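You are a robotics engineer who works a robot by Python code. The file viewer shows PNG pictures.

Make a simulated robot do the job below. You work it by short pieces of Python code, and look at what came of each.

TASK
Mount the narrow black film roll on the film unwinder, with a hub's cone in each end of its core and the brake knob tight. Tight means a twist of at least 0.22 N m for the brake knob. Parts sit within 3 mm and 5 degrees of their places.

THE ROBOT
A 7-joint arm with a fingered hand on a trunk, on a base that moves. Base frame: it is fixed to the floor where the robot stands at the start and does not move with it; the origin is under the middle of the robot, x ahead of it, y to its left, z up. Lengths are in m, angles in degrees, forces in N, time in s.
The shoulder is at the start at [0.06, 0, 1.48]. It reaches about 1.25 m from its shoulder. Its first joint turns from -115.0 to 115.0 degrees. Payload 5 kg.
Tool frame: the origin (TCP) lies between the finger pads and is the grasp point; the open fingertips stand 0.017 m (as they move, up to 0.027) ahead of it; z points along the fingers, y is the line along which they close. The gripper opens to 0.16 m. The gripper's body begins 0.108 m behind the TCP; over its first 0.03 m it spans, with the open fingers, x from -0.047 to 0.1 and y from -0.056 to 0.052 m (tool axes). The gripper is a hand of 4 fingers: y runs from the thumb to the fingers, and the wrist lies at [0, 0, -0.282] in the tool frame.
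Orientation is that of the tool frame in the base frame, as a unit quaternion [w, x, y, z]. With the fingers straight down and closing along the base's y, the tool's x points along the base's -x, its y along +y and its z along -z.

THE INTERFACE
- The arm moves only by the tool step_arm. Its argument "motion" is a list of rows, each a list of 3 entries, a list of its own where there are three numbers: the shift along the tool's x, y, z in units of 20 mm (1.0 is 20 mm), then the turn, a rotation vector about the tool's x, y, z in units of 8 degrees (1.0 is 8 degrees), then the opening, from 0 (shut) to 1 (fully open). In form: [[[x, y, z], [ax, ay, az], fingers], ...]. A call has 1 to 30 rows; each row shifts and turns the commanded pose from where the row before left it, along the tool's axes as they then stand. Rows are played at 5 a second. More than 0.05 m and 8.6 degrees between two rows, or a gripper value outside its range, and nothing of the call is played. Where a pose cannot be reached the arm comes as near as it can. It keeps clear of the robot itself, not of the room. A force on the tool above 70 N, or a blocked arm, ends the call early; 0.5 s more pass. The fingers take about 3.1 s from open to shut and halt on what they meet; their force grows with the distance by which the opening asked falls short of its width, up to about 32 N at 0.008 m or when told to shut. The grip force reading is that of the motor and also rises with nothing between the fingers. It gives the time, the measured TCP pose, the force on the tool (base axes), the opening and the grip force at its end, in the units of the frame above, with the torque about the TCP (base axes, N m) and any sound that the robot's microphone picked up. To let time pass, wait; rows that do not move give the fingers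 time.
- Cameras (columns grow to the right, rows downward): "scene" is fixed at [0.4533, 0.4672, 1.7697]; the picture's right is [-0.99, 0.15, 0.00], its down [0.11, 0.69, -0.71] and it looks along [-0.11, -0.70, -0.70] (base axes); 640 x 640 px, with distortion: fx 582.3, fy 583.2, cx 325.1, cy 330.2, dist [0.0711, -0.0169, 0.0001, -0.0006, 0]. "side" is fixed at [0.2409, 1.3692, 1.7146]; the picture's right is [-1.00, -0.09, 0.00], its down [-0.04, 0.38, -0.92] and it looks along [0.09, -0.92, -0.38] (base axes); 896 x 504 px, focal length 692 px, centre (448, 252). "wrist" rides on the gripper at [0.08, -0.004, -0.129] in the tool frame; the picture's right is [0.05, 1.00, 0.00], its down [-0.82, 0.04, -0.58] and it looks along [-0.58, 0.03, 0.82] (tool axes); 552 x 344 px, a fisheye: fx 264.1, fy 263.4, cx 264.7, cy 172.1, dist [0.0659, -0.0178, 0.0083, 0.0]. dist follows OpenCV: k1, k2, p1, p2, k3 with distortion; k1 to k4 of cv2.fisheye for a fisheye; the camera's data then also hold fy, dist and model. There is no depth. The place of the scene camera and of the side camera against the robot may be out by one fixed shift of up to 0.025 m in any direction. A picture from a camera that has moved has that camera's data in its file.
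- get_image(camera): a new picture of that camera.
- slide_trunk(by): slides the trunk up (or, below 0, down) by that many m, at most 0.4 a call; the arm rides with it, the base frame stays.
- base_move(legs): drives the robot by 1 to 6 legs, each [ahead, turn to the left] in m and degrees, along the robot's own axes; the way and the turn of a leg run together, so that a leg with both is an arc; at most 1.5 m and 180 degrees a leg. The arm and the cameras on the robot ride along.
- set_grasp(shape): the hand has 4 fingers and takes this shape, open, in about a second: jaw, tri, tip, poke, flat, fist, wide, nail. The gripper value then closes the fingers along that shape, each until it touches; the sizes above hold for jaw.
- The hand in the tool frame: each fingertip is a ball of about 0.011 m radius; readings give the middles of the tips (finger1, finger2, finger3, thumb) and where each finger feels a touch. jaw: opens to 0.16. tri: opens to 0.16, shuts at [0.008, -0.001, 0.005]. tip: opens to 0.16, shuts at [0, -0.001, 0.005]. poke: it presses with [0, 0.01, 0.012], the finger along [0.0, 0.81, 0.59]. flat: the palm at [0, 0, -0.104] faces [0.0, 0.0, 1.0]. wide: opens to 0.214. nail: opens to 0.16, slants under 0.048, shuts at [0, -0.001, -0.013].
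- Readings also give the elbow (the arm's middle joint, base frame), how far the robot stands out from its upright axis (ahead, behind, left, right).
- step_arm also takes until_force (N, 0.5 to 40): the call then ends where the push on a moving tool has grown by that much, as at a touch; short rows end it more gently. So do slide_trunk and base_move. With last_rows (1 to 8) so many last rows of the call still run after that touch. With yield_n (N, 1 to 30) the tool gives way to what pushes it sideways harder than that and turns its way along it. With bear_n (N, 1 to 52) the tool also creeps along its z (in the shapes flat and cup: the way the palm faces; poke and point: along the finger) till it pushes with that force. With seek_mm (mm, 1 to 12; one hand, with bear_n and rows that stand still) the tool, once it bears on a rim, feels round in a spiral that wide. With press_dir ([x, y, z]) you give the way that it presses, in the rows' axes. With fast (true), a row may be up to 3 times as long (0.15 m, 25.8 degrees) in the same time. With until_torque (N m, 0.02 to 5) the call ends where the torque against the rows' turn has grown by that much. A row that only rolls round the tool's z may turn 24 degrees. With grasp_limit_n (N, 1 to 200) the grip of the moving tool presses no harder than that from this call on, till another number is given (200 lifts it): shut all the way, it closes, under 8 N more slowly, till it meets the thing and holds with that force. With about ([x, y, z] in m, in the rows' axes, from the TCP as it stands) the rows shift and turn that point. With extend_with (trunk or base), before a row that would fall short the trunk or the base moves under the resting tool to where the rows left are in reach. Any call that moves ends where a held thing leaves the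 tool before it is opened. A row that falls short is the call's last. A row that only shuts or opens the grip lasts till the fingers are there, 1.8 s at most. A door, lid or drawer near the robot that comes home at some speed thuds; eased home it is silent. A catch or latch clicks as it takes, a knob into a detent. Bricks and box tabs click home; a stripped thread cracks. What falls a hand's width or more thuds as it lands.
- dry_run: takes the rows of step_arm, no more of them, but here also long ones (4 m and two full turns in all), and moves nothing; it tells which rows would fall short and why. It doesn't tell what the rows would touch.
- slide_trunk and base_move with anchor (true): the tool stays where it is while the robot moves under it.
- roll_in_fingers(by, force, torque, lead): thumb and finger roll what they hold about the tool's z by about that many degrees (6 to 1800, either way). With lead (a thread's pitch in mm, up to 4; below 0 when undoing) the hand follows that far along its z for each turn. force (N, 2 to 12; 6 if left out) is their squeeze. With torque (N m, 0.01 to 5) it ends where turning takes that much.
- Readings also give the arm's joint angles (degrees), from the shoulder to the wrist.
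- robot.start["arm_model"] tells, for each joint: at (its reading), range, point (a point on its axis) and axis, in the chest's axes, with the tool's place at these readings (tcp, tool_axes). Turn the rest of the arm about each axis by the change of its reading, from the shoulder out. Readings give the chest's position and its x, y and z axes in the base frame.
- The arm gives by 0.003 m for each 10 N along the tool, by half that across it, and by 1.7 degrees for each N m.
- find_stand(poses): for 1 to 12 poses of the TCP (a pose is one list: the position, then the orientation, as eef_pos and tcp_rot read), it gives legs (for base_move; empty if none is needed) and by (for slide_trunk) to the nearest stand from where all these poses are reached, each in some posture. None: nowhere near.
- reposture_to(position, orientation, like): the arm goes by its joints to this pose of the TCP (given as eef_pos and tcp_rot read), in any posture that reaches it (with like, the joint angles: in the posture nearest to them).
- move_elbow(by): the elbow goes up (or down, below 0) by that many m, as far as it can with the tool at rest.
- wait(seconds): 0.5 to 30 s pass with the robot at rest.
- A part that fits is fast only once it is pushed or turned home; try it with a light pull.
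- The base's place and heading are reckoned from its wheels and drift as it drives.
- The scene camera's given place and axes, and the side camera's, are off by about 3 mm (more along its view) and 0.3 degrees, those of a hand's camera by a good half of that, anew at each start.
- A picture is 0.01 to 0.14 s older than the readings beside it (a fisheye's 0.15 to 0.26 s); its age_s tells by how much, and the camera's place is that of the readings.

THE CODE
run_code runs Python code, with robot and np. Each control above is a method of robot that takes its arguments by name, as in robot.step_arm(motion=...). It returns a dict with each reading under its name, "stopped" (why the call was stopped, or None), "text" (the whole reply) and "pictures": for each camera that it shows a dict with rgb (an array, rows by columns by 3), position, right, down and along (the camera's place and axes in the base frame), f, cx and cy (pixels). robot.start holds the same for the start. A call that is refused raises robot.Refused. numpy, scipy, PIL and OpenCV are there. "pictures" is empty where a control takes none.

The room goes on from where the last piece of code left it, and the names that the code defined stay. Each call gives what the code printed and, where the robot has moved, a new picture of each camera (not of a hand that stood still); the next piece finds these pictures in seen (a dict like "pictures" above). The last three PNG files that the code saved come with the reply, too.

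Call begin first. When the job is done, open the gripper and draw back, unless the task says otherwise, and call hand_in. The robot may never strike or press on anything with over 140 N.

Request:
begin()

```text
The code runs in /workdir/runs/start0.
clock: 0.0
eef_pos: [0.1444, -0.5464, 1.2459]
tcp_rot: [0.0, 0.0, 1.0, -0.001]
force: [0.7, 0.0, -0.2]
torque: [-0.01, -0.02, -0.01]
opening: 0.16
grasp_force: 0.0
shape: jaw
fingertips: [[0.0299, 0.0896, 0.0074], [0.0003, 0.0903, 0.0067], [-0.0298, 0.09, 0.007], [0.0001, -0.0917, 0.0037]]
joint angles: [53.0, 33.0, -34.4, 120.2, 31.6, 35.9, 160.7]
elbow: [0.221, -0.2567, 1.8786]
trunk travel left (down, up): [-0.835, 0.155]
robot x, y, heading: [0.0012, -0.0038, 0.3]
stands out: [0.31, 0.31, 0.35, 0.654]
chest position: [0.0005, -0.0001, 1.4804]
chest axes: [[1.0, 0.0, 0.0], [0.0, 1.0, 0.0001], [0.0, -0.0001, 1.0]]
at 0 s; pictures: scene, wrist, side
```

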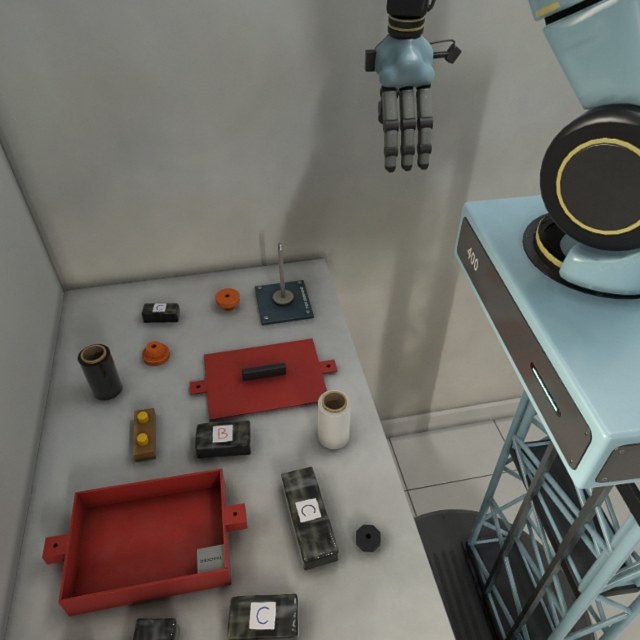

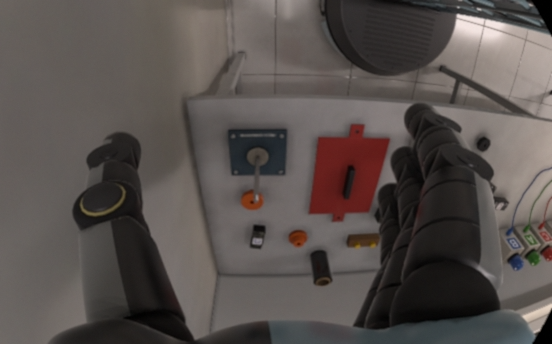

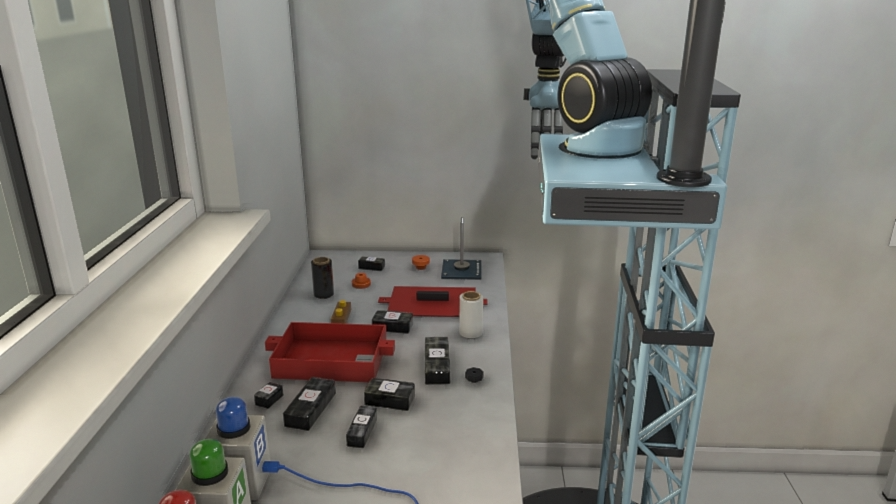

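```python
from PIL import Image
import cv2, json
print(robot.start.keys())
for k,v in robot.start['pictures'].items():
    print(k, {a:(b if a!='rgb' else b.shape) for a,b in v.items()})
print(robot.start['arm_model'])
def crop(pic, x0,y0,x1,y1, s, name):
    im=Image.fromarray(pic['rgb']).crop((x0,y0,x1,y1)).resize((int((x1-x0)*s),int((y1-y0)*s)),Image.BICUBIC)
    im.save(name)
P=robot.start['pictures']
crop(P['scene'],60,220,380,460,3.5,'a.png')
crop(P['side'],290,200,530,400,4.5,'b.png')
crop(P['wrist'],180,90,420,300,4.5,'c.png')
```

```text
dict_keys(['stopped', 'text', 'clock', 'eef_pos', 'tcp_rot', 'force', 'torque', 'opening', 'grasp_force', 'shape', 'fingertips', 'joint angles', 'elbow', 'trunk travel left (down, up)', 'robot x, y, heading', 'stands out', 'chest position', 'chest axes', 'pictures', 'arm_model'])
scene {'position': array([0.4533, 0.4672, 1.7697]), 'right': array([-0.9881,  0.1541,  0.    ]), 'down': array([ 0.1079,  0.6923, -0.7135]), 'along': array([-0.1099, -0.7049, -0.7007]), 'f': 582.3, 'cx': 325.1, 'cy': 330.2, 'fy': 583.2, 'dist': array([ 0.0711, -0.0169,  0.0001, -0.0006,  0.    ]), 'model': 'radial', 'age_s': 0.117, 'rgb': (640, 640, 3)}
wrist {'position': array([ 0.0638, -0.5491,  1.3739]), 'right': array([-5.100e-02,  9.987e-01,  5.000e-04]), 'down': array([0.8163, 0.0413, 0.5763]), 'along': array([ 0.5755,  0.0299, -0.8172]), 'f': 264.1, 'cx': 264.7, 'cy': 172.1, 'fy': 263.4, 'dist': array([ 0.0659, -0.0178,  0.0083,  0.    ]), 'model': 'fisheye', 'age_s': 0.168, 'rgb': (344, 552, 3)}
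side {'position': array([0.2409, 1.3692, 1.7146]), 'right': array([-0.9955, -0.0945,  0.    ]), 'down': array([-0.0361,  0.3805, -0.9241]), 'along': array([ 0.0873, -0.9199, -0.3822]), 'f': 692.4, 'cx': 448.0, 'cy': 252.0, 'age_s': 0.113, 'rgb': (504, 896, 3)}
{'at': [53.0, 32.97, -34.36, 120.21, 31.55, 35.86, 160.72], 'range': [[-112.0, 112.0], [-18.0, 155.0], [-147.0, 147.0], [2.0, 147.0], [-164.0, 164.0], [-115.0, 115.0], [-172.0, 172.0]], 'point': [[0.06, 0.0002, -0.0999], [0.06, 0.0002, 0.0001], [0.109, -0.0649, 0.1257], [0.222, -0.2552, 0.3995], [0.2048, -0.3724, 0.3016], [0.144, -0.5457, 0.0477], [0.144, -0.5457, -0.0223]], 'axis': [[0.0, -0.0001, -1.0], [0.7987, 0.6018, -0.0001], [0.3274, -0.4345, 0.8391], [0.9443, 0.1186, -0.3071], [-0.1941, -0.553, -0.8103], [0.9438, -0.3305, -0.0005], [-0.0006, -0.0002, -1.0]], 'slides': [False, False, False, False, False, False, False], 'tcp': [0.1438, -0.5457, -0.234], 'tool_axes': [[-1.0, 0.0004, 0.0006], [0.0004, 1.0, -0.0002], [-0.0006, -0.0002, -1.0]]}
at 0 s; pictures: a.png, b.png, c.png
```

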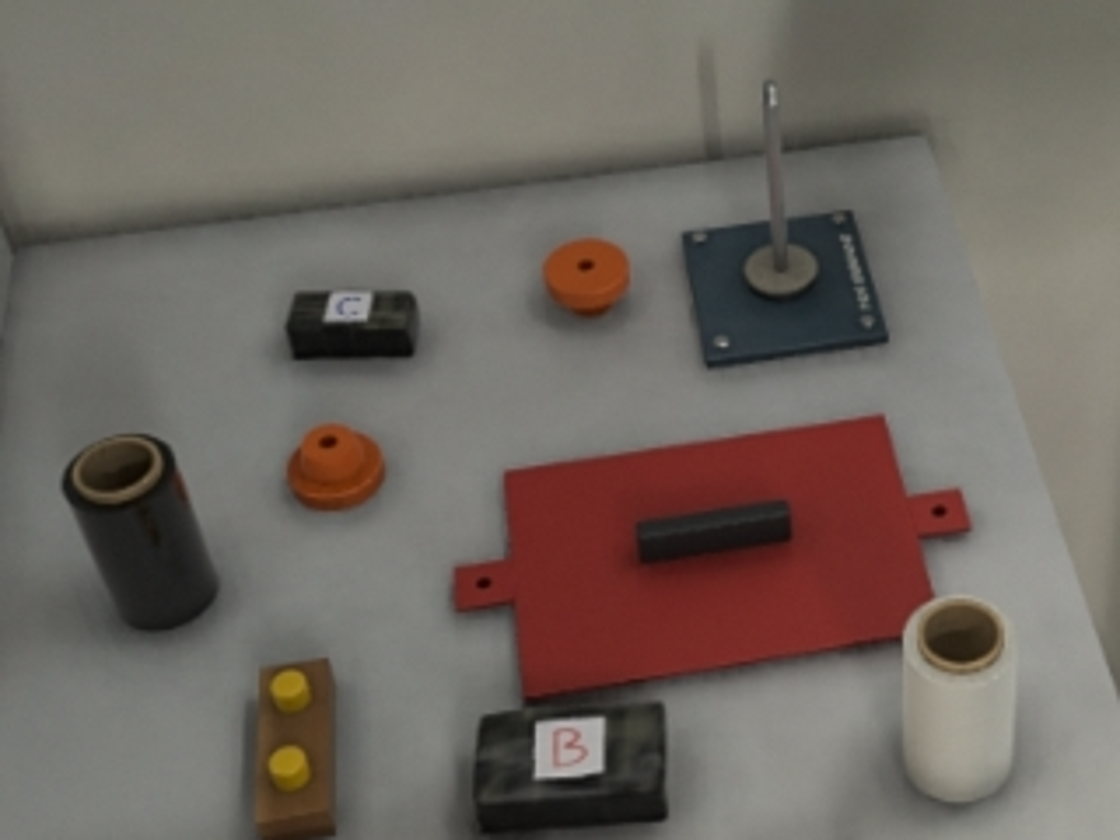

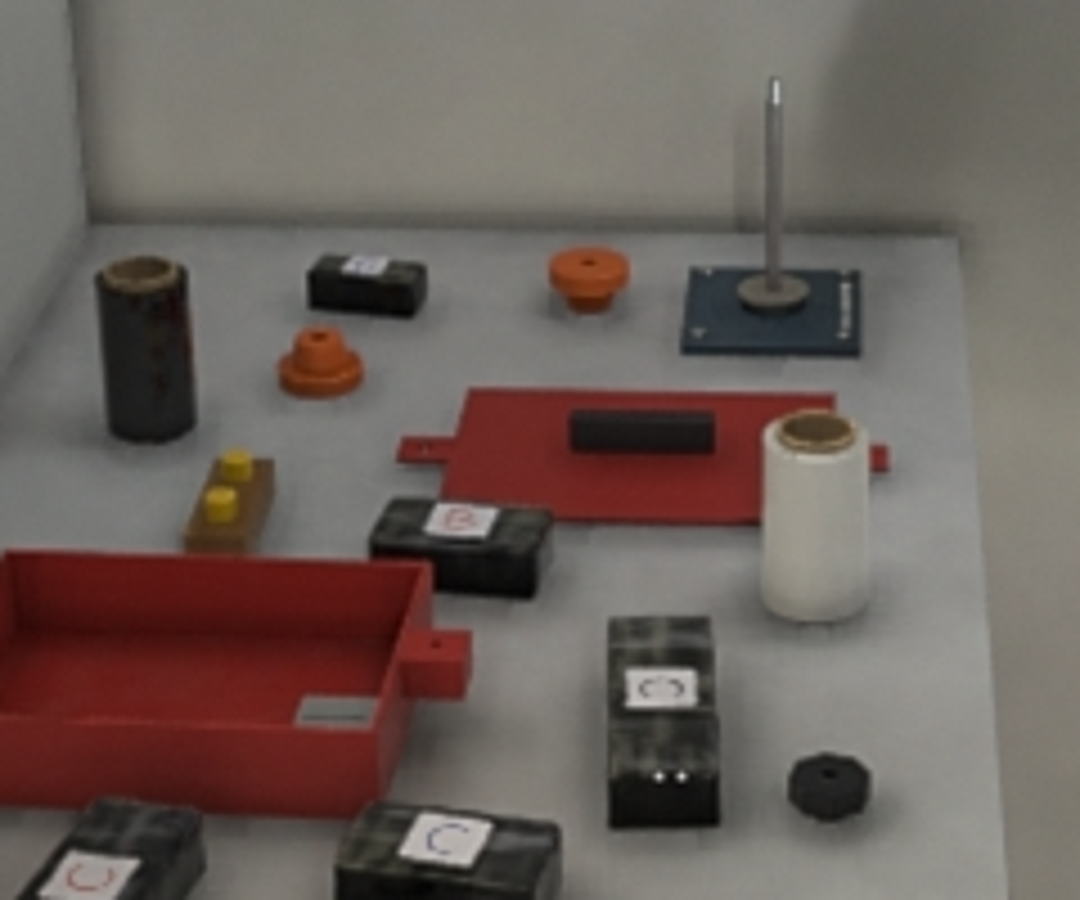

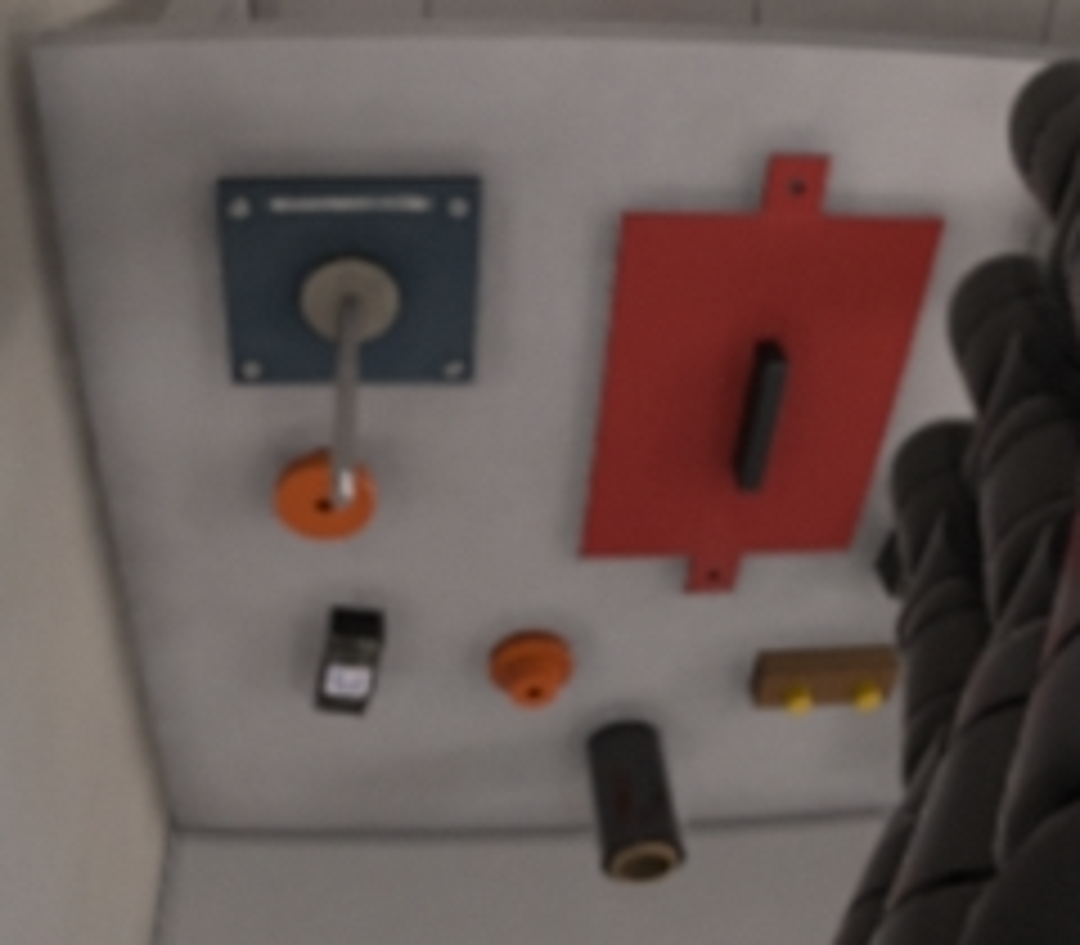

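```python
from scipy.spatial.transform import Rotation as Rot
from scipy.optimize import least_squares
np.set_printoptions(precision=4, suppress=True, linewidth=150)
def Kof(p): return np.array([[p['f'],0,p['cx']],[0,p.get('fy',p['f']),p['cy']],[0,0,1.]])
def Rcam(p): 
    R=np.array([p['right'],p['down'],p['along']]).T
    u,s,vt=np.linalg.svd(R); return u@vt
def ray(p,u,v):
    K=Kof(p); pt=np.array([[[u,v]]],float)
    m=p.get('model')
    if m=='fisheye':
        xd=(u-p['cx'])/p['f']; yd=(v-p['cy'])/p['fy']; td=np.hypot(xd,yd); k=p['dist']; t=td
        for _ in range(30):
            t-= (t*(1+k[0]*t**2+k[1]*t**4+k[2]*t**6+k[3]*t**8)-td)/(1+3*k[0]*t**2+5*k[1]*t**4+7*k[2]*t**6+9*k[3]*t**8)
        d=np.array([np.sin(t)*xd/max(td,1e-9),np.sin(t)*yd/max(td,1e-9),np.cos(t)])
    else:
        q=cv2.undistortPoints(pt,K,np.array(p.get('dist',np.zeros(5)),float))[0,0]
        d=np.array([q[0],q[1],1.])
    d=Rcam(p)@d
    return np.array(p['position']), d/np.linalg.norm(d)
def proj(p,X):
    X=np.atleast_2d(X); c=(X-p['position'])@Rcam(p)
    m=p.get('model')
    if m=='fisheye':
        r=np.hypot(c[:,0],c[:,1]); t=np.arctan2(r,c[:,2]); k=p['dist']
        td=t*(1+k[0]*t**2+k[1]*t**4+k[2]*t**6+k[3]*t**8)
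        o=np.stack([p['cx']+p['f']*td*c[:,0]/np.maximum(r,1e-9), p['cy']+p['fy']*td*c[:,1]/np.maximum(r,1e-9)],1)
    else:
        o=cv2.projectPoints(c,np.zeros(3),np.zeros(3),Kof(p),np.array(p.get('dist',np.zeros(5)),float))[0][:,0]
    return o if len(o)>1 else o[0]
def tri(obs):
    A=np.zeros((3,3));b=np.zeros(3);rs=[ray(*o) for o in obs]
    for o,d in rs:
        M=np.eye(3)-np.outer(d,d);A+=M;b+=M@o
    X=np.linalg.solve(A,b)
    return X,[round(float(np.linalg.norm(np.cross(X-o,d))),4) for o,d in rs]
def onz(p,u,v,z):
    o,d=ray(p,u,v); return o+d*(z-o[2])/d[2]
sc=lambda x,y:(P['scene'],60+x/3.5-.5,220+y/3.5-.5)
sd=lambda x,y:(P['side'],290+x/4.5-.5,200+y/4.5-.5)
wr=lambda x,y:(P['wrist'],180+x/4.5-.5,90+y/4.5-.5)
pts={'tip':[sc(770,83),sd(775,78),wr(342,502)],
'hubB':[sc(586,265),sd(590,262),wr(323,505)],
'hubA':[sc(328,442),sd(320,336),wr(535,692)],
'roll':[sc(118,468),sd(142,272),wr(643,862)],
'plate1':[sc(706,362),sd(682,347),wr(473,380)],
'plate2':[sc(888,338),sd(860,350),wr(480,180)],
'plate3':[sc(683,232),sd(690,267),wr(234,382)],
'plate4':[sc(851,211),sd(860,270),wr(219,181)],
'lidhole':[sc(484,583),sd(424,447),wr(713,575)],
'tablecorner':[sc(925,137),sd(958,237),wr(30,48)],
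'tablecorner2':[sc(15,247),sd(90,226),wr(172,832)],
'knob':[(P['scene'],368,535),sd(829,773),(P['wrist'],484,144)],
'white':[sc(962,633),sd(817,430)],
}
for k,o in pts.items():
    print(k,tri(o),tri(o[:2]))
```

```text
tip (array([ 0.3842, -0.553 ,  1.0258]), [0.009, 0.004, 0.0099]) (array([ 0.3878, -0.5644,  1.0239]), [0.0045, 0.0045])
hubB (array([ 0.5109, -0.5637,  0.886 ]), [0.0099, 0.0038, 0.0099]) (array([ 0.5154, -0.5759,  0.8828]), [0.0053, 0.0053])
hubA (array([ 0.6675, -0.4239,  0.887 ]), [0.0101, 0.0038, 0.0104]) (array([ 0.6724, -0.4324,  0.8861]), [0.0054, 0.0054])
roll (array([ 0.7574, -0.3443,  0.9619]), [0.0098, 0.0038, 0.0107]) (array([ 0.7622, -0.3518,  0.9622]), [0.005, 0.005])
plate1 (array([ 0.4395, -0.486 ,  0.8614]), [0.0107, 0.0031, 0.0105]) (array([ 0.4443, -0.4994,  0.8564]), [0.0053, 0.0053])
plate2 (array([ 0.3213, -0.4931,  0.8607]), [0.0097, 0.0029, 0.0104]) (array([ 0.3256, -0.5027,  0.8576]), [0.0046, 0.0046])
plate3 (array([ 0.4463, -0.6142,  0.8634]), [0.0097, 0.0032, 0.0108]) (array([ 0.4509, -0.6276,  0.8597]), [0.0043, 0.0043])
plate4 (array([ 0.3281, -0.6196,  0.8635]), [0.0111, 0.0033, 0.012]) (array([ 0.3327, -0.6348,  0.8584]), [0.005, 0.005])
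lidhole (array([ 0.5804, -0.3202,  0.8632]), [0.0095, 0.0028, 0.0102]) (array([ 0.5854, -0.3287,  0.8612]), [0.0045, 0.0045])
tablecorner (array([ 0.263 , -0.7088,  0.8541]), [0.0102, 0.0037, 0.0098]) (array([ 0.2664, -0.7226,  0.8493]), [0.0055, 0.0055])
tablecorner2 (array([ 0.8946, -0.6778,  0.8537]), [0.0073, 0.0034, 0.0057]) (array([ 0.8994, -0.6889,  0.8501]), [0.0047, 0.0047])
knob (array([0.3074, 0.0417, 0.8741]), [0.0096, 0.003, 0.0117]) (array([0.313 , 0.0385, 0.8734]), [0.0038, 0.0038])
white (array([ 0.3335, -0.1724,  0.9596]), [0.0038, 0.0038]) (array([ 0.3335, -0.1724,  0.9596]), [0.0038, 0.0038])
at 0 s; pictures: none, as the robot has not moved
```

```python
S={'last':robot.start}
def upd(r):
    S['last']=r
    return r
def q2R(q): return Rot.from_quat([q[1],q[2],q[3],q[0]]).as_matrix()
def R2q(R):
    q=Rot.from_matrix(R).as_quat(); return [float(q[3]),float(q[0]),float(q[1]),float(q[2])]
def pose():
    r=S['last']; return np.array(r['eef_pos'],float), q2R(r['tcp_rot'])
def show(r=None,keys=('stopped','clock','eef_pos','tcp_rot','force','torque','opening','grasp_force','joint angles')):
    r=r or S['last']; print({k:r.get(k) for k in keys})
S['g']=1.0
def rows_to(p1,R1,g,step=0.03,astep=6.0,p0=None,R0=None,n=None):
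    if p0 is None: p0,R0=pose()
    p1=np.array(p1,float)
    rv=Rot.from_matrix(R0.T@R1).as_rotvec()
    if n is None: n=max(1,int(np.ceil(max(np.linalg.norm(p1-p0)/step,np.degrees(np.linalg.norm(rv))/astep))))
    rows=[];R=R0.copy()
    for i in range(n):
        d=R.T@((p1-p0)/n)
        rows.append([(d/0.02).tolist(),(np.degrees(rv/n)/8).tolist(),float(g)])
        R=R@Rot.from_rotvec(rv/n).as_matrix()
    return rows
def move(p1,R1=None,g=None,step=0.03,astep=6.0,quiet=False,**kw):
    if R1 is None: R1=pose()[1]
    if g is None: g=S['g']
    S['g']=g
    rows=rows_to(p1,R1,g,step,astep)
    for i in range(0,len(rows),30):
        r=upd(robot.step_arm(motion=rows[i:i+30],**kw))
        if r['stopped']: break
    p,R=pose()
    if not quiet: print('move: stopped',r['stopped'],'pos',p,'err mm',(p-np.array(p1))*1000,'ang',round(np.degrees(Rot.from_matrix(R.T@R1).magnitude()),2),'F',r['force'])
    return r
def grip(g,n=1,**kw):
    S['g']=g
    return upd(robot.step_arm(motion=[[[0,0,0],[0,0,0],float(g)]]*n,**kw))
RD=np.diag([-1.,1,-1])
def Rz(a): return Rot.from_euler('z',a,degrees=True).as_matrix()
def Ry(a): return Rot.from_euler('y',a,degrees=True).as_matrix()
def Rx(a): return Rot.from_euler('x',a,degrees=True).as_matrix()
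r=upd(robot.set_grasp(shape='tri')); print(r['text'])
r=grip(0.35,2); print(r['text'])
im1=r['pictures']
r=upd(robot.set_grasp(shape='tip')); print(r['fingertips'])
r=grip(0.35,2); print(r['text'])
im2=r['pictures']
W=Image.new('RGB',(1104,344*2))
for i,im in enumerate([im1,im2]):
    W.paste(Image.fromarray(im['wrist']['rgb']),(0,344*i))
    W.paste(Image.fromarray(im['scene']['rgb']).crop((300,0,576,172)).resize((552,344)),(552,344*i))
W.save('a.png')
```

```text
clock: 0.9
eef_pos: [0.1444, -0.5464, 1.2459]
tcp_rot: [0.0, 0.0, 1.0, -0.001]
force: [0.2, 0.5, 0.1]
torque: [0.03, 0.0, 0.01]
opening: 0.16
grasp_force: 0.1
shape: tri
fingertips: [[0.0299, 0.0896, 0.0074], [0.0003, 0.0903, 0.0067], [-0.0302, 0.1237, -0.0136], [-0.0002, -0.0926, 0.0042]]
joint angles: [53.0, 33.0, -34.4, 120.2, 31.6, 35.9, 160.7]
elbow: [0.221, -0.2567, 1.8786]
trunk travel left (down, up): [-0.835, 0.155]
robot x, y, heading: [0.0012, -0.0038, 0.3]
stands out: [0.31, 0.31, 0.35, 0.655]
chest position: [0.0005, -0.0002, 1.4804]
chest axes: [[1.0, 0.0, 0.0], [0.0, 1.0, 0.0002], [0.0, -0.0002, 1.0]]
clock: 3.9
eef_pos: [0.1444, -0.5465, 1.2459]
tcp_rot: [0.0, 0.0, 1.0, -0.001]
force: [0.1, 0.1, 0.3]
mean force: [-0.02, -0.13, 0.21]
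torque: [0.01, -0.02, 0.0]
opening: 0.0561
grasp_force: 0.0
shape: tri
fingertips: [[0.0298, 0.0382, 0.0053], [0.0, 0.0381, 0.0062], [-0.0308, 0.1227, -0.0131], [0.0002, -0.0407, 0.0035]]
joint angles: [53.0, 33.0, -34.4, 120.2, 31.6, 35.9, 160.7]
elbow: [0.221, -0.2567, 1.8786]
joints allow a turn about the tool's z of: [40.0, -360.0]
trunk travel left (down, up): [-0.835, 0.155]
robot x, y, heading: [0.0012, -0.0038, 0.3]
stands out: [0.31, 0.31, 0.35, 0.635]
chest position: [0.0005, -0.0002, 1.4804]
chest axes: [[1.0, 0.0, 0.0], [0.0, 1.0, 0.0002], [0.0, -0.0002, 1.0]]
[[0.0297, 0.119, -0.0113], [0.0, 0.0889, 0.0069], [-0.0304, 0.1213, -0.0107], [0.0001, -0.088, 0.0054]]
clock: 8.1
eef_pos: [0.1444, -0.5465, 1.2459]
tcp_rot: [0.0, 0.0, 1.0, -0.001]
force: [0.0, -0.2, 0.1]
mean force: [0.02, -0.04, 0.2]
torque: [-0.01, 0.03, 0.04]
opening: 0.0561
grasp_force: 0.0
shape: tip
fingertips: [[0.0303, 0.122, -0.0117], [0.0002, 0.0383, 0.0067], [-0.0296, 0.124, -0.0149], [-0.0001, -0.0413, 0.0041]]
joint angles: [53.0, 33.0, -34.4, 120.2, 31.6, 35.9, 160.7]
elbow: [0.221, -0.2567, 1.8786]
joints allow a turn about the tool's z of: [40.0, -360.0]
trunk travel left (down, up): [-0.835, 0.155]
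robot x, y, heading: [0.0012, -0.0038, 0.3]
stands out: [0.31, 0.31, 0.35, 0.635]
chest position: [0.0005, -0.0002, 1.4804]
chest axes: [[1.0, 0.0, 0.0], [0.0, 1.0, 0.0002], [0.0, -0.0002, 1.0]]
Traceback (most recent call last):
  File "code3", line 51, in <module>
    W.paste(Image.fromarray(im['wrist']['rgb']),(0,344*i))
                            ~~^^^^^^^^^
KeyError: 'wrist'
at 8 s; pictures: scene, wrist, side
```

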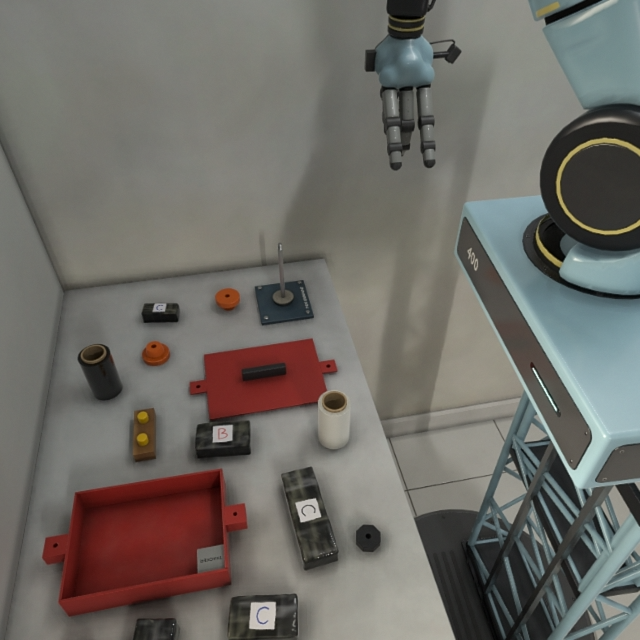

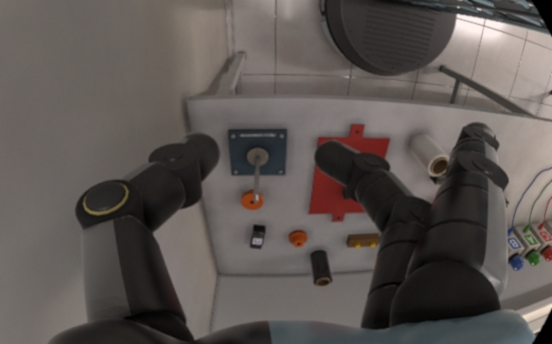

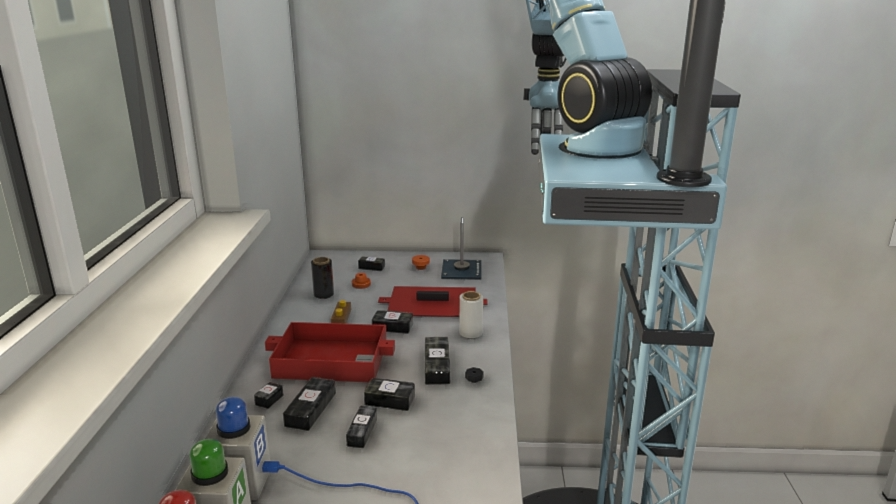

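```python
V={}
def snap(name,cam='wrist'):
    r=robot.get_image(camera=cam)
    p=dict(r['pictures'][cam]); p['tcp']=pose(); V[name]=p
    return p
def big(p,name,s=2.5,box=None):
    h,w=p['rgb'].shape[:2]
    box=box or (0,0,w,h)
    crop(p,*box,s,name)
V['w0']=dict(P['wrist']); V['w0']['tcp']=(np.array(robot.start['eef_pos']),q2R(robot.start['tcp_rot']))
upd(robot.set_grasp(shape='jaw')); S['g']=1.0
r=robot.get_image(camera='wrist'); print(r.keys())
move([0.33,-0.53,1.20],RD); robot.wait(seconds=0.5); snap('w1'); show()
move([0.33,-0.53,1.09],RD); robot.wait(seconds=0.5); snap('w2'); show()
move([0.45,-0.50,1.09],RD); robot.wait(seconds=0.5); snap('w3'); show()
big(V['w1'],'a.png');big(V['w2'],'b.png');big(V['w3'],'c.png')
```

```text
dict_keys(['stopped', 'text', 'taken', 'pictures'])
move: stopped None pos [ 0.3262 -0.5281  1.1999] err mm [-3.8  1.9 -0.1] ang 0.26 F [0.0, 0.4, 0.1]
{'stopped': None, 'clock': 10.8, 'eef_pos': [0.3262, -0.5281, 1.1999], 'tcp_rot': [-0.002, 0.001, 1.0, 0.0], 'force': [0.0, 0.4, 0.1], 'torque': [0.01, -0.04, 0.03], 'opening': 0.1598, 'grasp_force': 0.1, 'joint angles': [27.7, 45.8, -45.6, 114.5, 49.9, 41.8, 165.2]}
move: stopped None pos [ 0.3321 -0.5311  1.0903] err mm [ 2.1 -1.1  0.3] ang 0.28 F [-0.3, 0.5, -0.2]
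{'stopped': None, 'clock': 12.7, 'eef_pos': [0.3321, -0.5311, 1.0903], 'tcp_rot': [0.001, 0.001, 1.0, 0.002], 'force': [-0.3, 0.5, -0.2], 'torque': [-0.03, 0.01, -0.01], 'opening': 0.1598, 'grasp_force': 0.0, 'joint angles': [34.2, 54.5, -36.3, 112.5, 59.6, 34.3, 158.1]}
move: stopped None pos [ 0.451  -0.5006  1.0919] err mm [ 1.  -0.6  1.9] ang 0.28 F [-0.6, 0.7, -0.5]
{'stopped': None, 'clock': 14.6, 'eef_pos': [0.451, -0.5006, 1.0919], 'tcp_rot': [0.001, 0.002, 1.0, 0.001], 'force': [-0.6, 0.7, -0.5], 'torque': [0.02, -0.04, 0.02], 'opening': 0.1598, 'grasp_force': 0.0, 'joint angles': [21.4, 58.4, -40.6, 106.6, 60.5, 39.8, 171.0]}
at 15 s; pictures: scene, wrist, side, a.png, b.png, c.png
```

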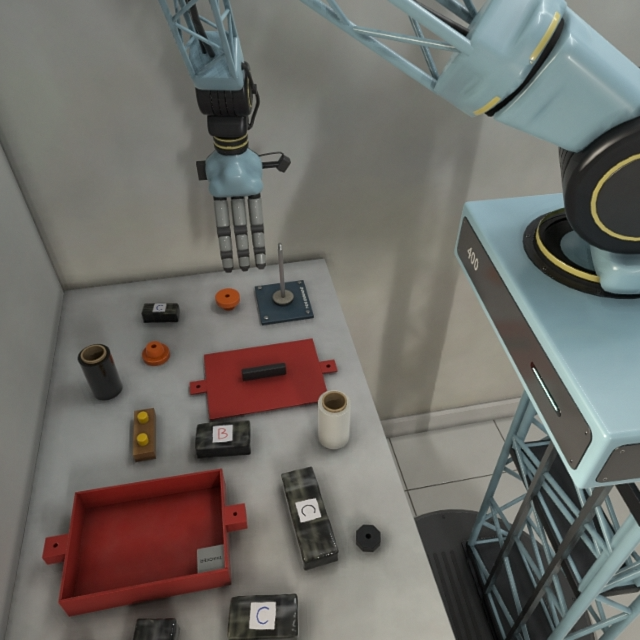

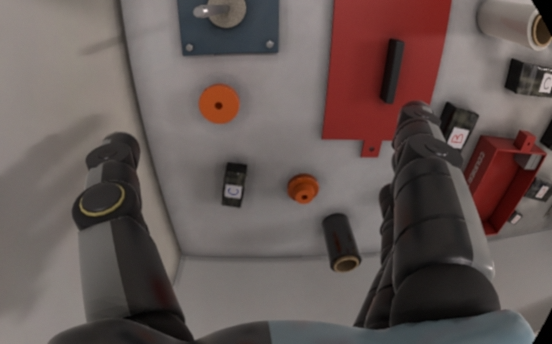

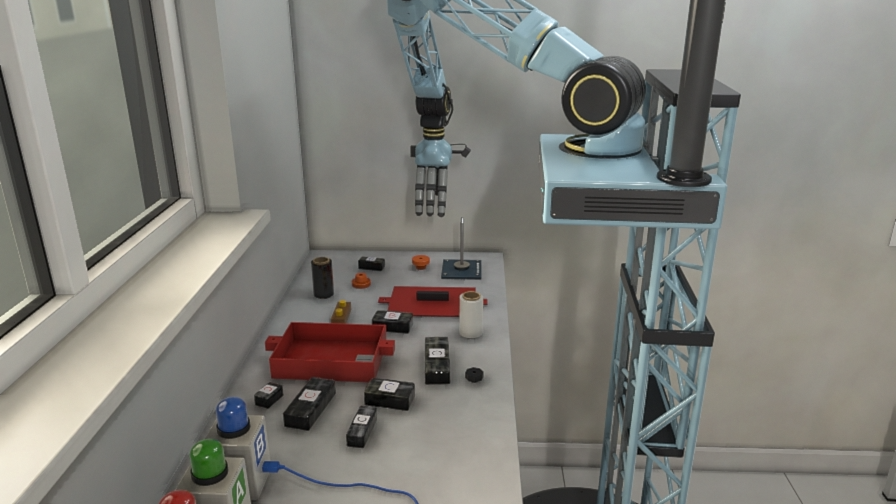

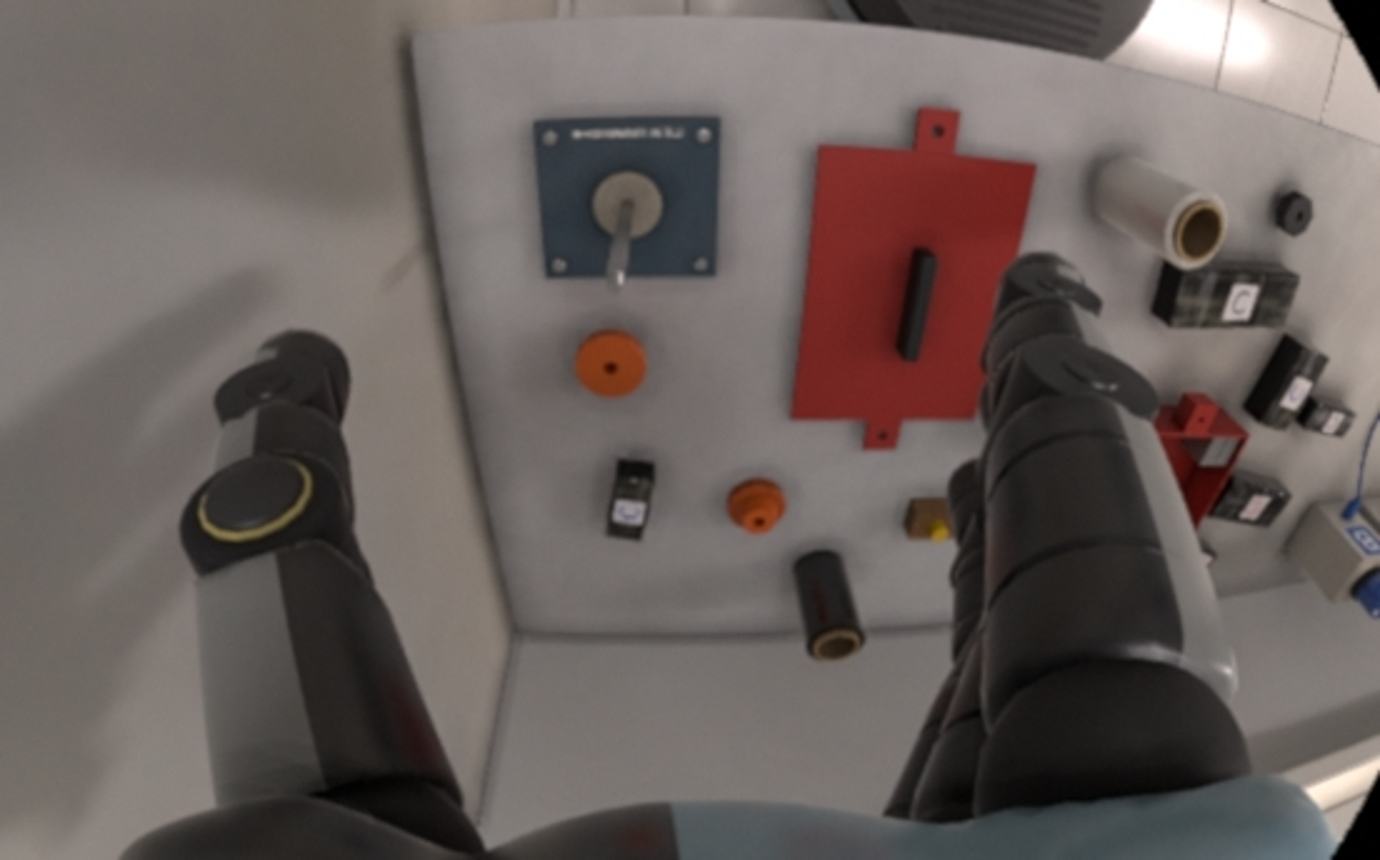

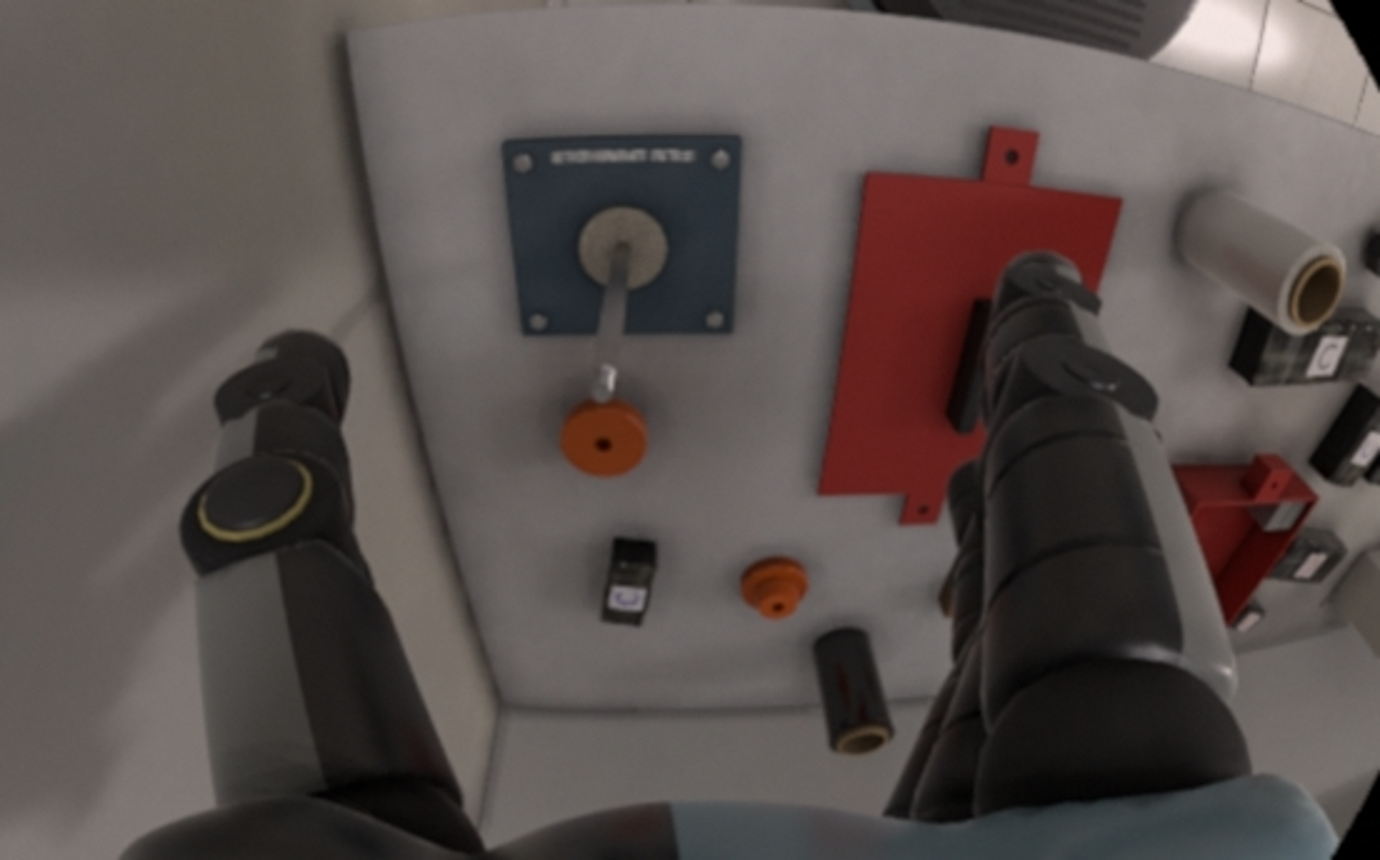

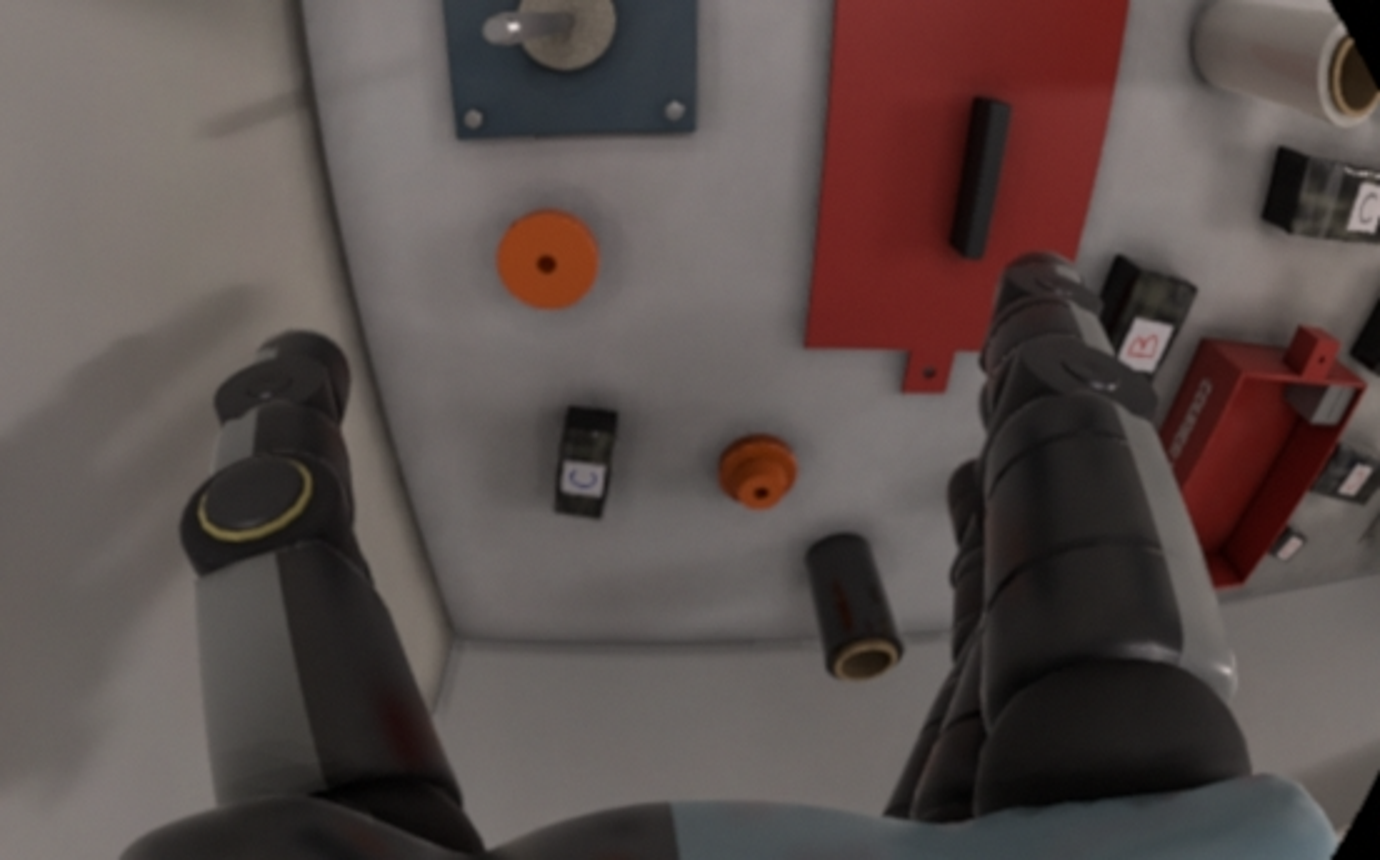

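```python
r=upd(robot.wait(seconds=0.5)); print(r['text'])
def o(n,x,y,s=2.5,x0=0,y0=0): return (V[n],x0+x/s-.5,y0+y/s-.5)
o0=lambda x,y:o('w0',x,y,4.5,180,90)
pts={'hubB':[o0(323,505),o('w1',611,368),o('w2',603,444),o('w3',546,264)],
'hubA':[o0(535,692),o('w1',759,521),o('w2',777,607),o('w3',761,493)],
'roll':[o0(643,862),o('w1',836,644),o('w2',863,739),o('w3',866,660)],
'tip':[o0(342,502),o('w1',618,281),o('w2',603,393),o('w3',493,29)],
'seat':[o0(350,300),o('w1',628,204),o('w2',623,247),o('w3',567,22)],
'plate1':[o0(473,380),o('w1',716,275),o('w2',733,332),o('w3',695,131)],
'plate3':[o0(234,382),o('w1',546,277),o('w2',524,335),o('w3',457,138)],
'lidhole':[o0(713,575),o('w1',882,435),o('w2',923,510),o('w3',929,373)],
}
for k,ob in pts.items(): print(k,tri(ob))
for k in V: 
    p=V[k]; t,R=p['tcp']; print(k,R.T@(p['position']-t),R.T@p['along'])
```

```text
clock: 15.6
eef_pos: [0.4512, -0.5007, 1.0914]
tcp_rot: [0.001, 0.001, 1.0, 0.001]
force: [-0.1, -0.7, 0.2]
mean force: [0.02, 0.34, 0.45]
torque: [-0.02, 0.02, -0.01]
opening: 0.1598
grasp_force: 0.0
shape: jaw
fingertips: [[0.0301, 0.0884, 0.0085], [-0.0003, 0.0918, 0.0064], [-0.03, 0.0911, 0.0059], [0.0, -0.0936, 0.004]]
joint angles: [21.5, 58.4, -40.4, 106.6, 60.6, 39.7, 170.8]
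elbow: [0.4593, -0.1874, 1.7147]
trunk travel left (down, up): [-0.835, 0.155]
robot x, y, heading: [0.0012, -0.0038, 0.3]
stands out: [0.554, 0.31, 0.35, 0.609]
chest position: [0.0007, -0.0001, 1.4807]
chest axes: [[1.0, 0.0, -0.0001], [0.0, 1.0, 0.0001], [0.0001, -0.0001, 1.0]]
hubB (array([ 0.5032, -0.5599,  0.8808]), [0.0, 0.0011, 0.0006, 0.0005])
hubA (array([ 0.6614, -0.4211,  0.8793]), [0.0012, 0.0014, 0.0002, 0.0])
roll (array([ 0.7522, -0.3399,  0.9535]), [0.0003, 0.0016, 0.0015, 0.0009])
tip (array([ 0.3746, -0.5494,  1.022 ]), [0.0005, 0.0018, 0.0006, 0.0012])
seat (array([ 0.3762, -0.55  ,  0.8685]), [0.0006, 0.0014, 0.0005, 0.0007])
plate1 (array([ 0.4321, -0.4823,  0.8553]), [0.0005, 0.0012, 0.0007, 0.0001])
plate3 (array([ 0.4378, -0.6108,  0.8589]), [0.001, 0.002, 0.0009, 0.0004])
lidhole (array([ 0.5719, -0.3174,  0.8584]), [0.0005, 0.0017, 0.0007, 0.0006])
w0 [ 0.0806 -0.003  -0.128 ] [-0.5755  0.0315  0.8171]
w1 [ 0.0797 -0.0053 -0.1278] [-0.5795  0.0305  0.8144]
w2 [ 0.0808 -0.0031 -0.1279] [-0.578   0.0289  0.8155]
w3 [ 0.0798 -0.0032 -0.1267] [-0.5787  0.0323  0.8148]
at 16 s; pictures: scene, wrist, side
```

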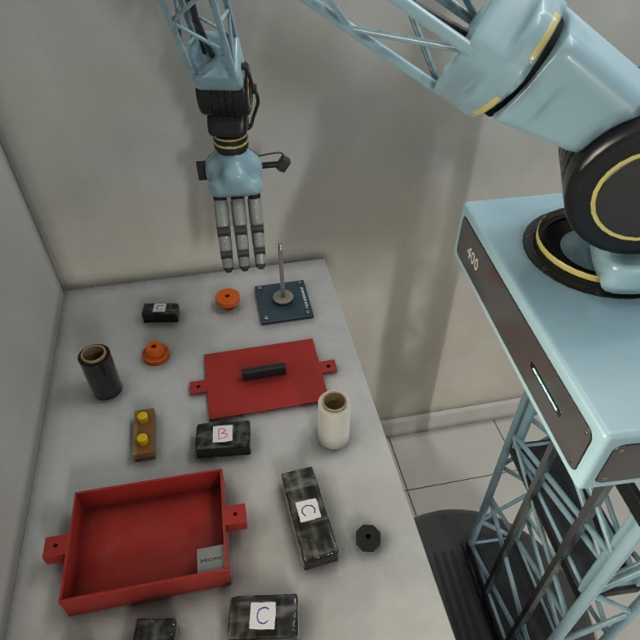

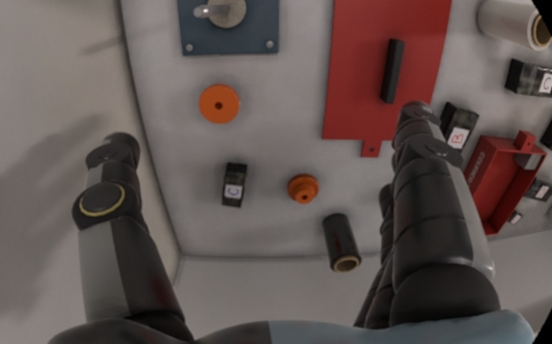

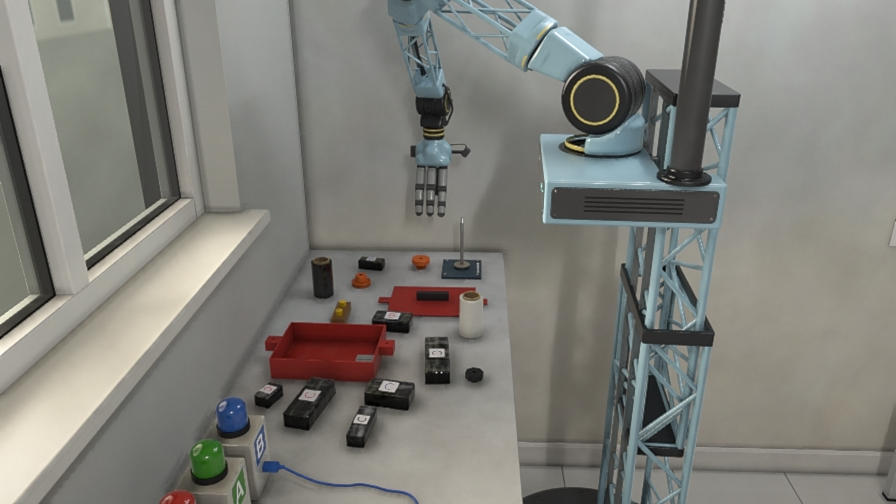

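```python
def ori(yaw,tilt): # tilt>0: wrist leans to the camera side
    return Rz(yaw)@Ry(-tilt)@RD
print(ori(0,35))
def dry(wps):
    p,R=pose(); rows=[]
    for p1,R1 in wps:
        rows+=rows_to(p1,R1,S['g'],step=0.15,astep=30,p0=p,R0=R); p,R=np.array(p1,float),R1
    r=robot.dry_run(motion=rows); print(len(rows),r['text'])
for yaw in (0,15,30):
    print('yaw',yaw)
    dry([([0.66,-0.42,1.05],ori(yaw,35)),([0.66,-0.42,0.875],ori(yaw,35)),([0.66,-0.42,1.08],ori(yaw,35)),([0.375,-0.55,1.08],ori(yaw,35)),([0.375,-0.55,0.89],ori(yaw,35))])
# positions of the neighbours
for n,(x,y,z) in {'brown':(755,680,0.86),'Cbox near':(357,612,0.87),'Cbox far':(342,710,0.88)}.items():
    print(n,onz(*o0(x,y),z))
print('wall',onz(*o('w2',349,35),0.85),onz(*o('w2',500,707),0.85))
```

```text
[[-0.8192  0.      0.5736]
 [ 0.      1.      0.    ]
 [-0.5736  0.     -0.8192]]
yaw 0
11 every row is in reach
fingertips at the last pose, as now bent (base frame): [[0.356, -0.462, 0.864], [0.378, -0.459, 0.884], [0.403, -0.459, 0.901], [0.378, -0.643, 0.886]]
yaw 15
11 every row is in reach
fingertips at the last pose, as now bent (base frame): [[0.333, -0.471, 0.864], [0.355, -0.462, 0.884], [0.378, -0.455, 0.901], [0.402, -0.639, 0.886]]
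yaw 30
11 every row is in reach
fingertips at the last pose, as now bent (base frame): [[0.314, -0.484, 0.864], [0.333, -0.47, 0.884], [0.354, -0.457, 0.901], [0.424, -0.629, 0.886]]
brown [ 0.6719 -0.2626  0.86  ]
Cbox near [ 0.6    -0.5376  0.87  ]
Cbox far [ 0.6844 -0.5443  0.88  ]
wall [ 0.2577 -0.7038  0.85  ] [ 0.8856 -0.6765  0.85  ]
at 16 s; pictures: scene, wrist, side
```

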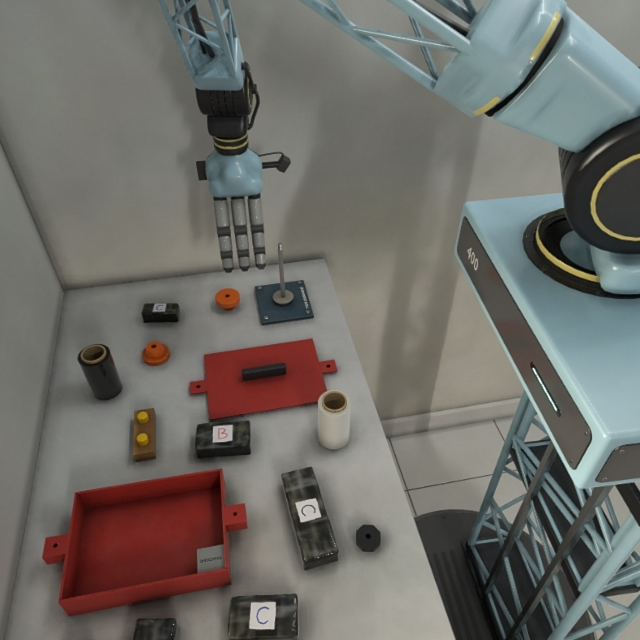

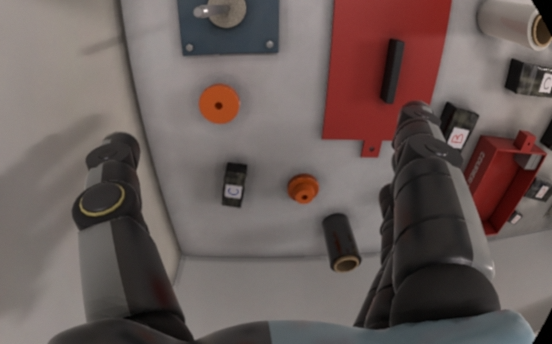

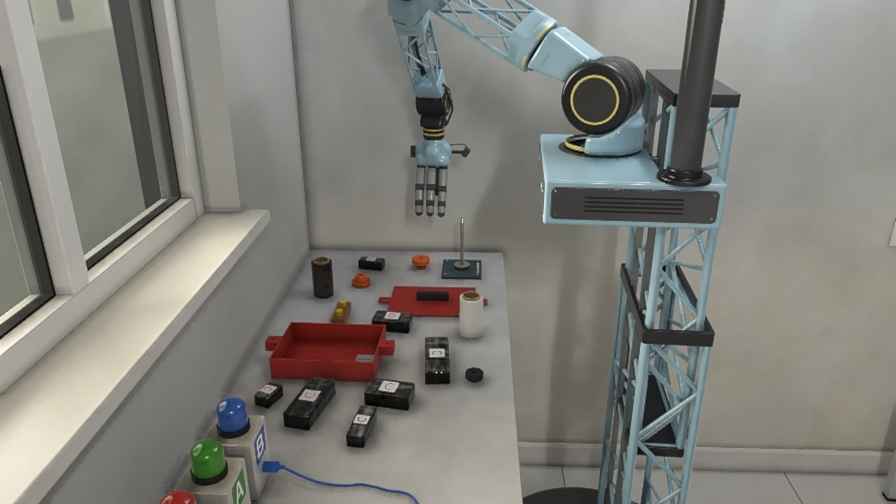

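```python
def settle(t=0.5): return upd(robot.wait(seconds=t))
def goto(p,R=None,tol=0.0006,it=3,**kw):
    r=move(p,R,quiet=True,**kw)
    if r['stopped']: print('STOP',r['text']); return r
    r=settle()
    for i in range(it):
        p0,R0=pose()
        ang=0 if R is None else np.degrees(Rot.from_matrix(R0.T@R).magnitude())
        if np.linalg.norm(p0-np.array(p))<tol and ang<0.4: break
        r=move(p,R,quiet=True); r=settle()
    p0,R0=pose(); print('goto',p0,'err',(p0-np.array(p))*1000,'n',i,'F',r.get('mean force'),'J',r['joint angles'])
    return r
upd(robot.set_grasp(shape='tip')); S['g']=0.5
RA=ori(0,35)
goto([0.39,-0.55,1.10],RA)
goto([0.375,-0.55,1.055],RA); snap('s1')
big(V['s1'],'a.png')
goto([0.42,-0.52,1.12],RA)
goto([0.62,-0.43,1.10],RA); 
goto([0.655,-0.421,0.97],RA); snap('a1')
big(V['a1'],'b.png')
```

```text
goto [ 0.3907 -0.5479  1.0994] err [ 0.7  2.1 -0.6] n 2 F [0.3, -0.41, -0.04] J [55.6, 53.1, -20.8, 114.1, 92.8, 48.3, 117.1]
goto [ 0.3743 -0.5499  1.0549] err [-0.7  0.1 -0.1] n 2 F [0.03, 0.06, 0.14] J [57.3, 57.7, -20.3, 113.2, 97.0, 48.8, 111.7]
goto [ 0.42   -0.5176  1.1201] err [0.  2.4 0.1] n 2 F [-0.16, 0.06, -0.38] J [51.8, 49.6, -20.3, 118.0, 95.7, 46.2, 117.0]
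goto [ 0.6199 -0.4292  1.1003] err [-0.1  0.8  0.3] n 2 F [-0.2, -0.14, 0.26] J [37.2, 51.7, -12.0, 113.1, 110.4, 34.4, 122.1]
goto [ 0.6551 -0.4209  0.9701] err [0.1 0.1 0.1] n 2 F [-0.17, -0.09, 0.02] J [35.4, 66.7, -10.5, 103.1, 121.4, 35.3, 114.5]
at 42 s; pictures: scene, wrist, side, a.png, b.png
```

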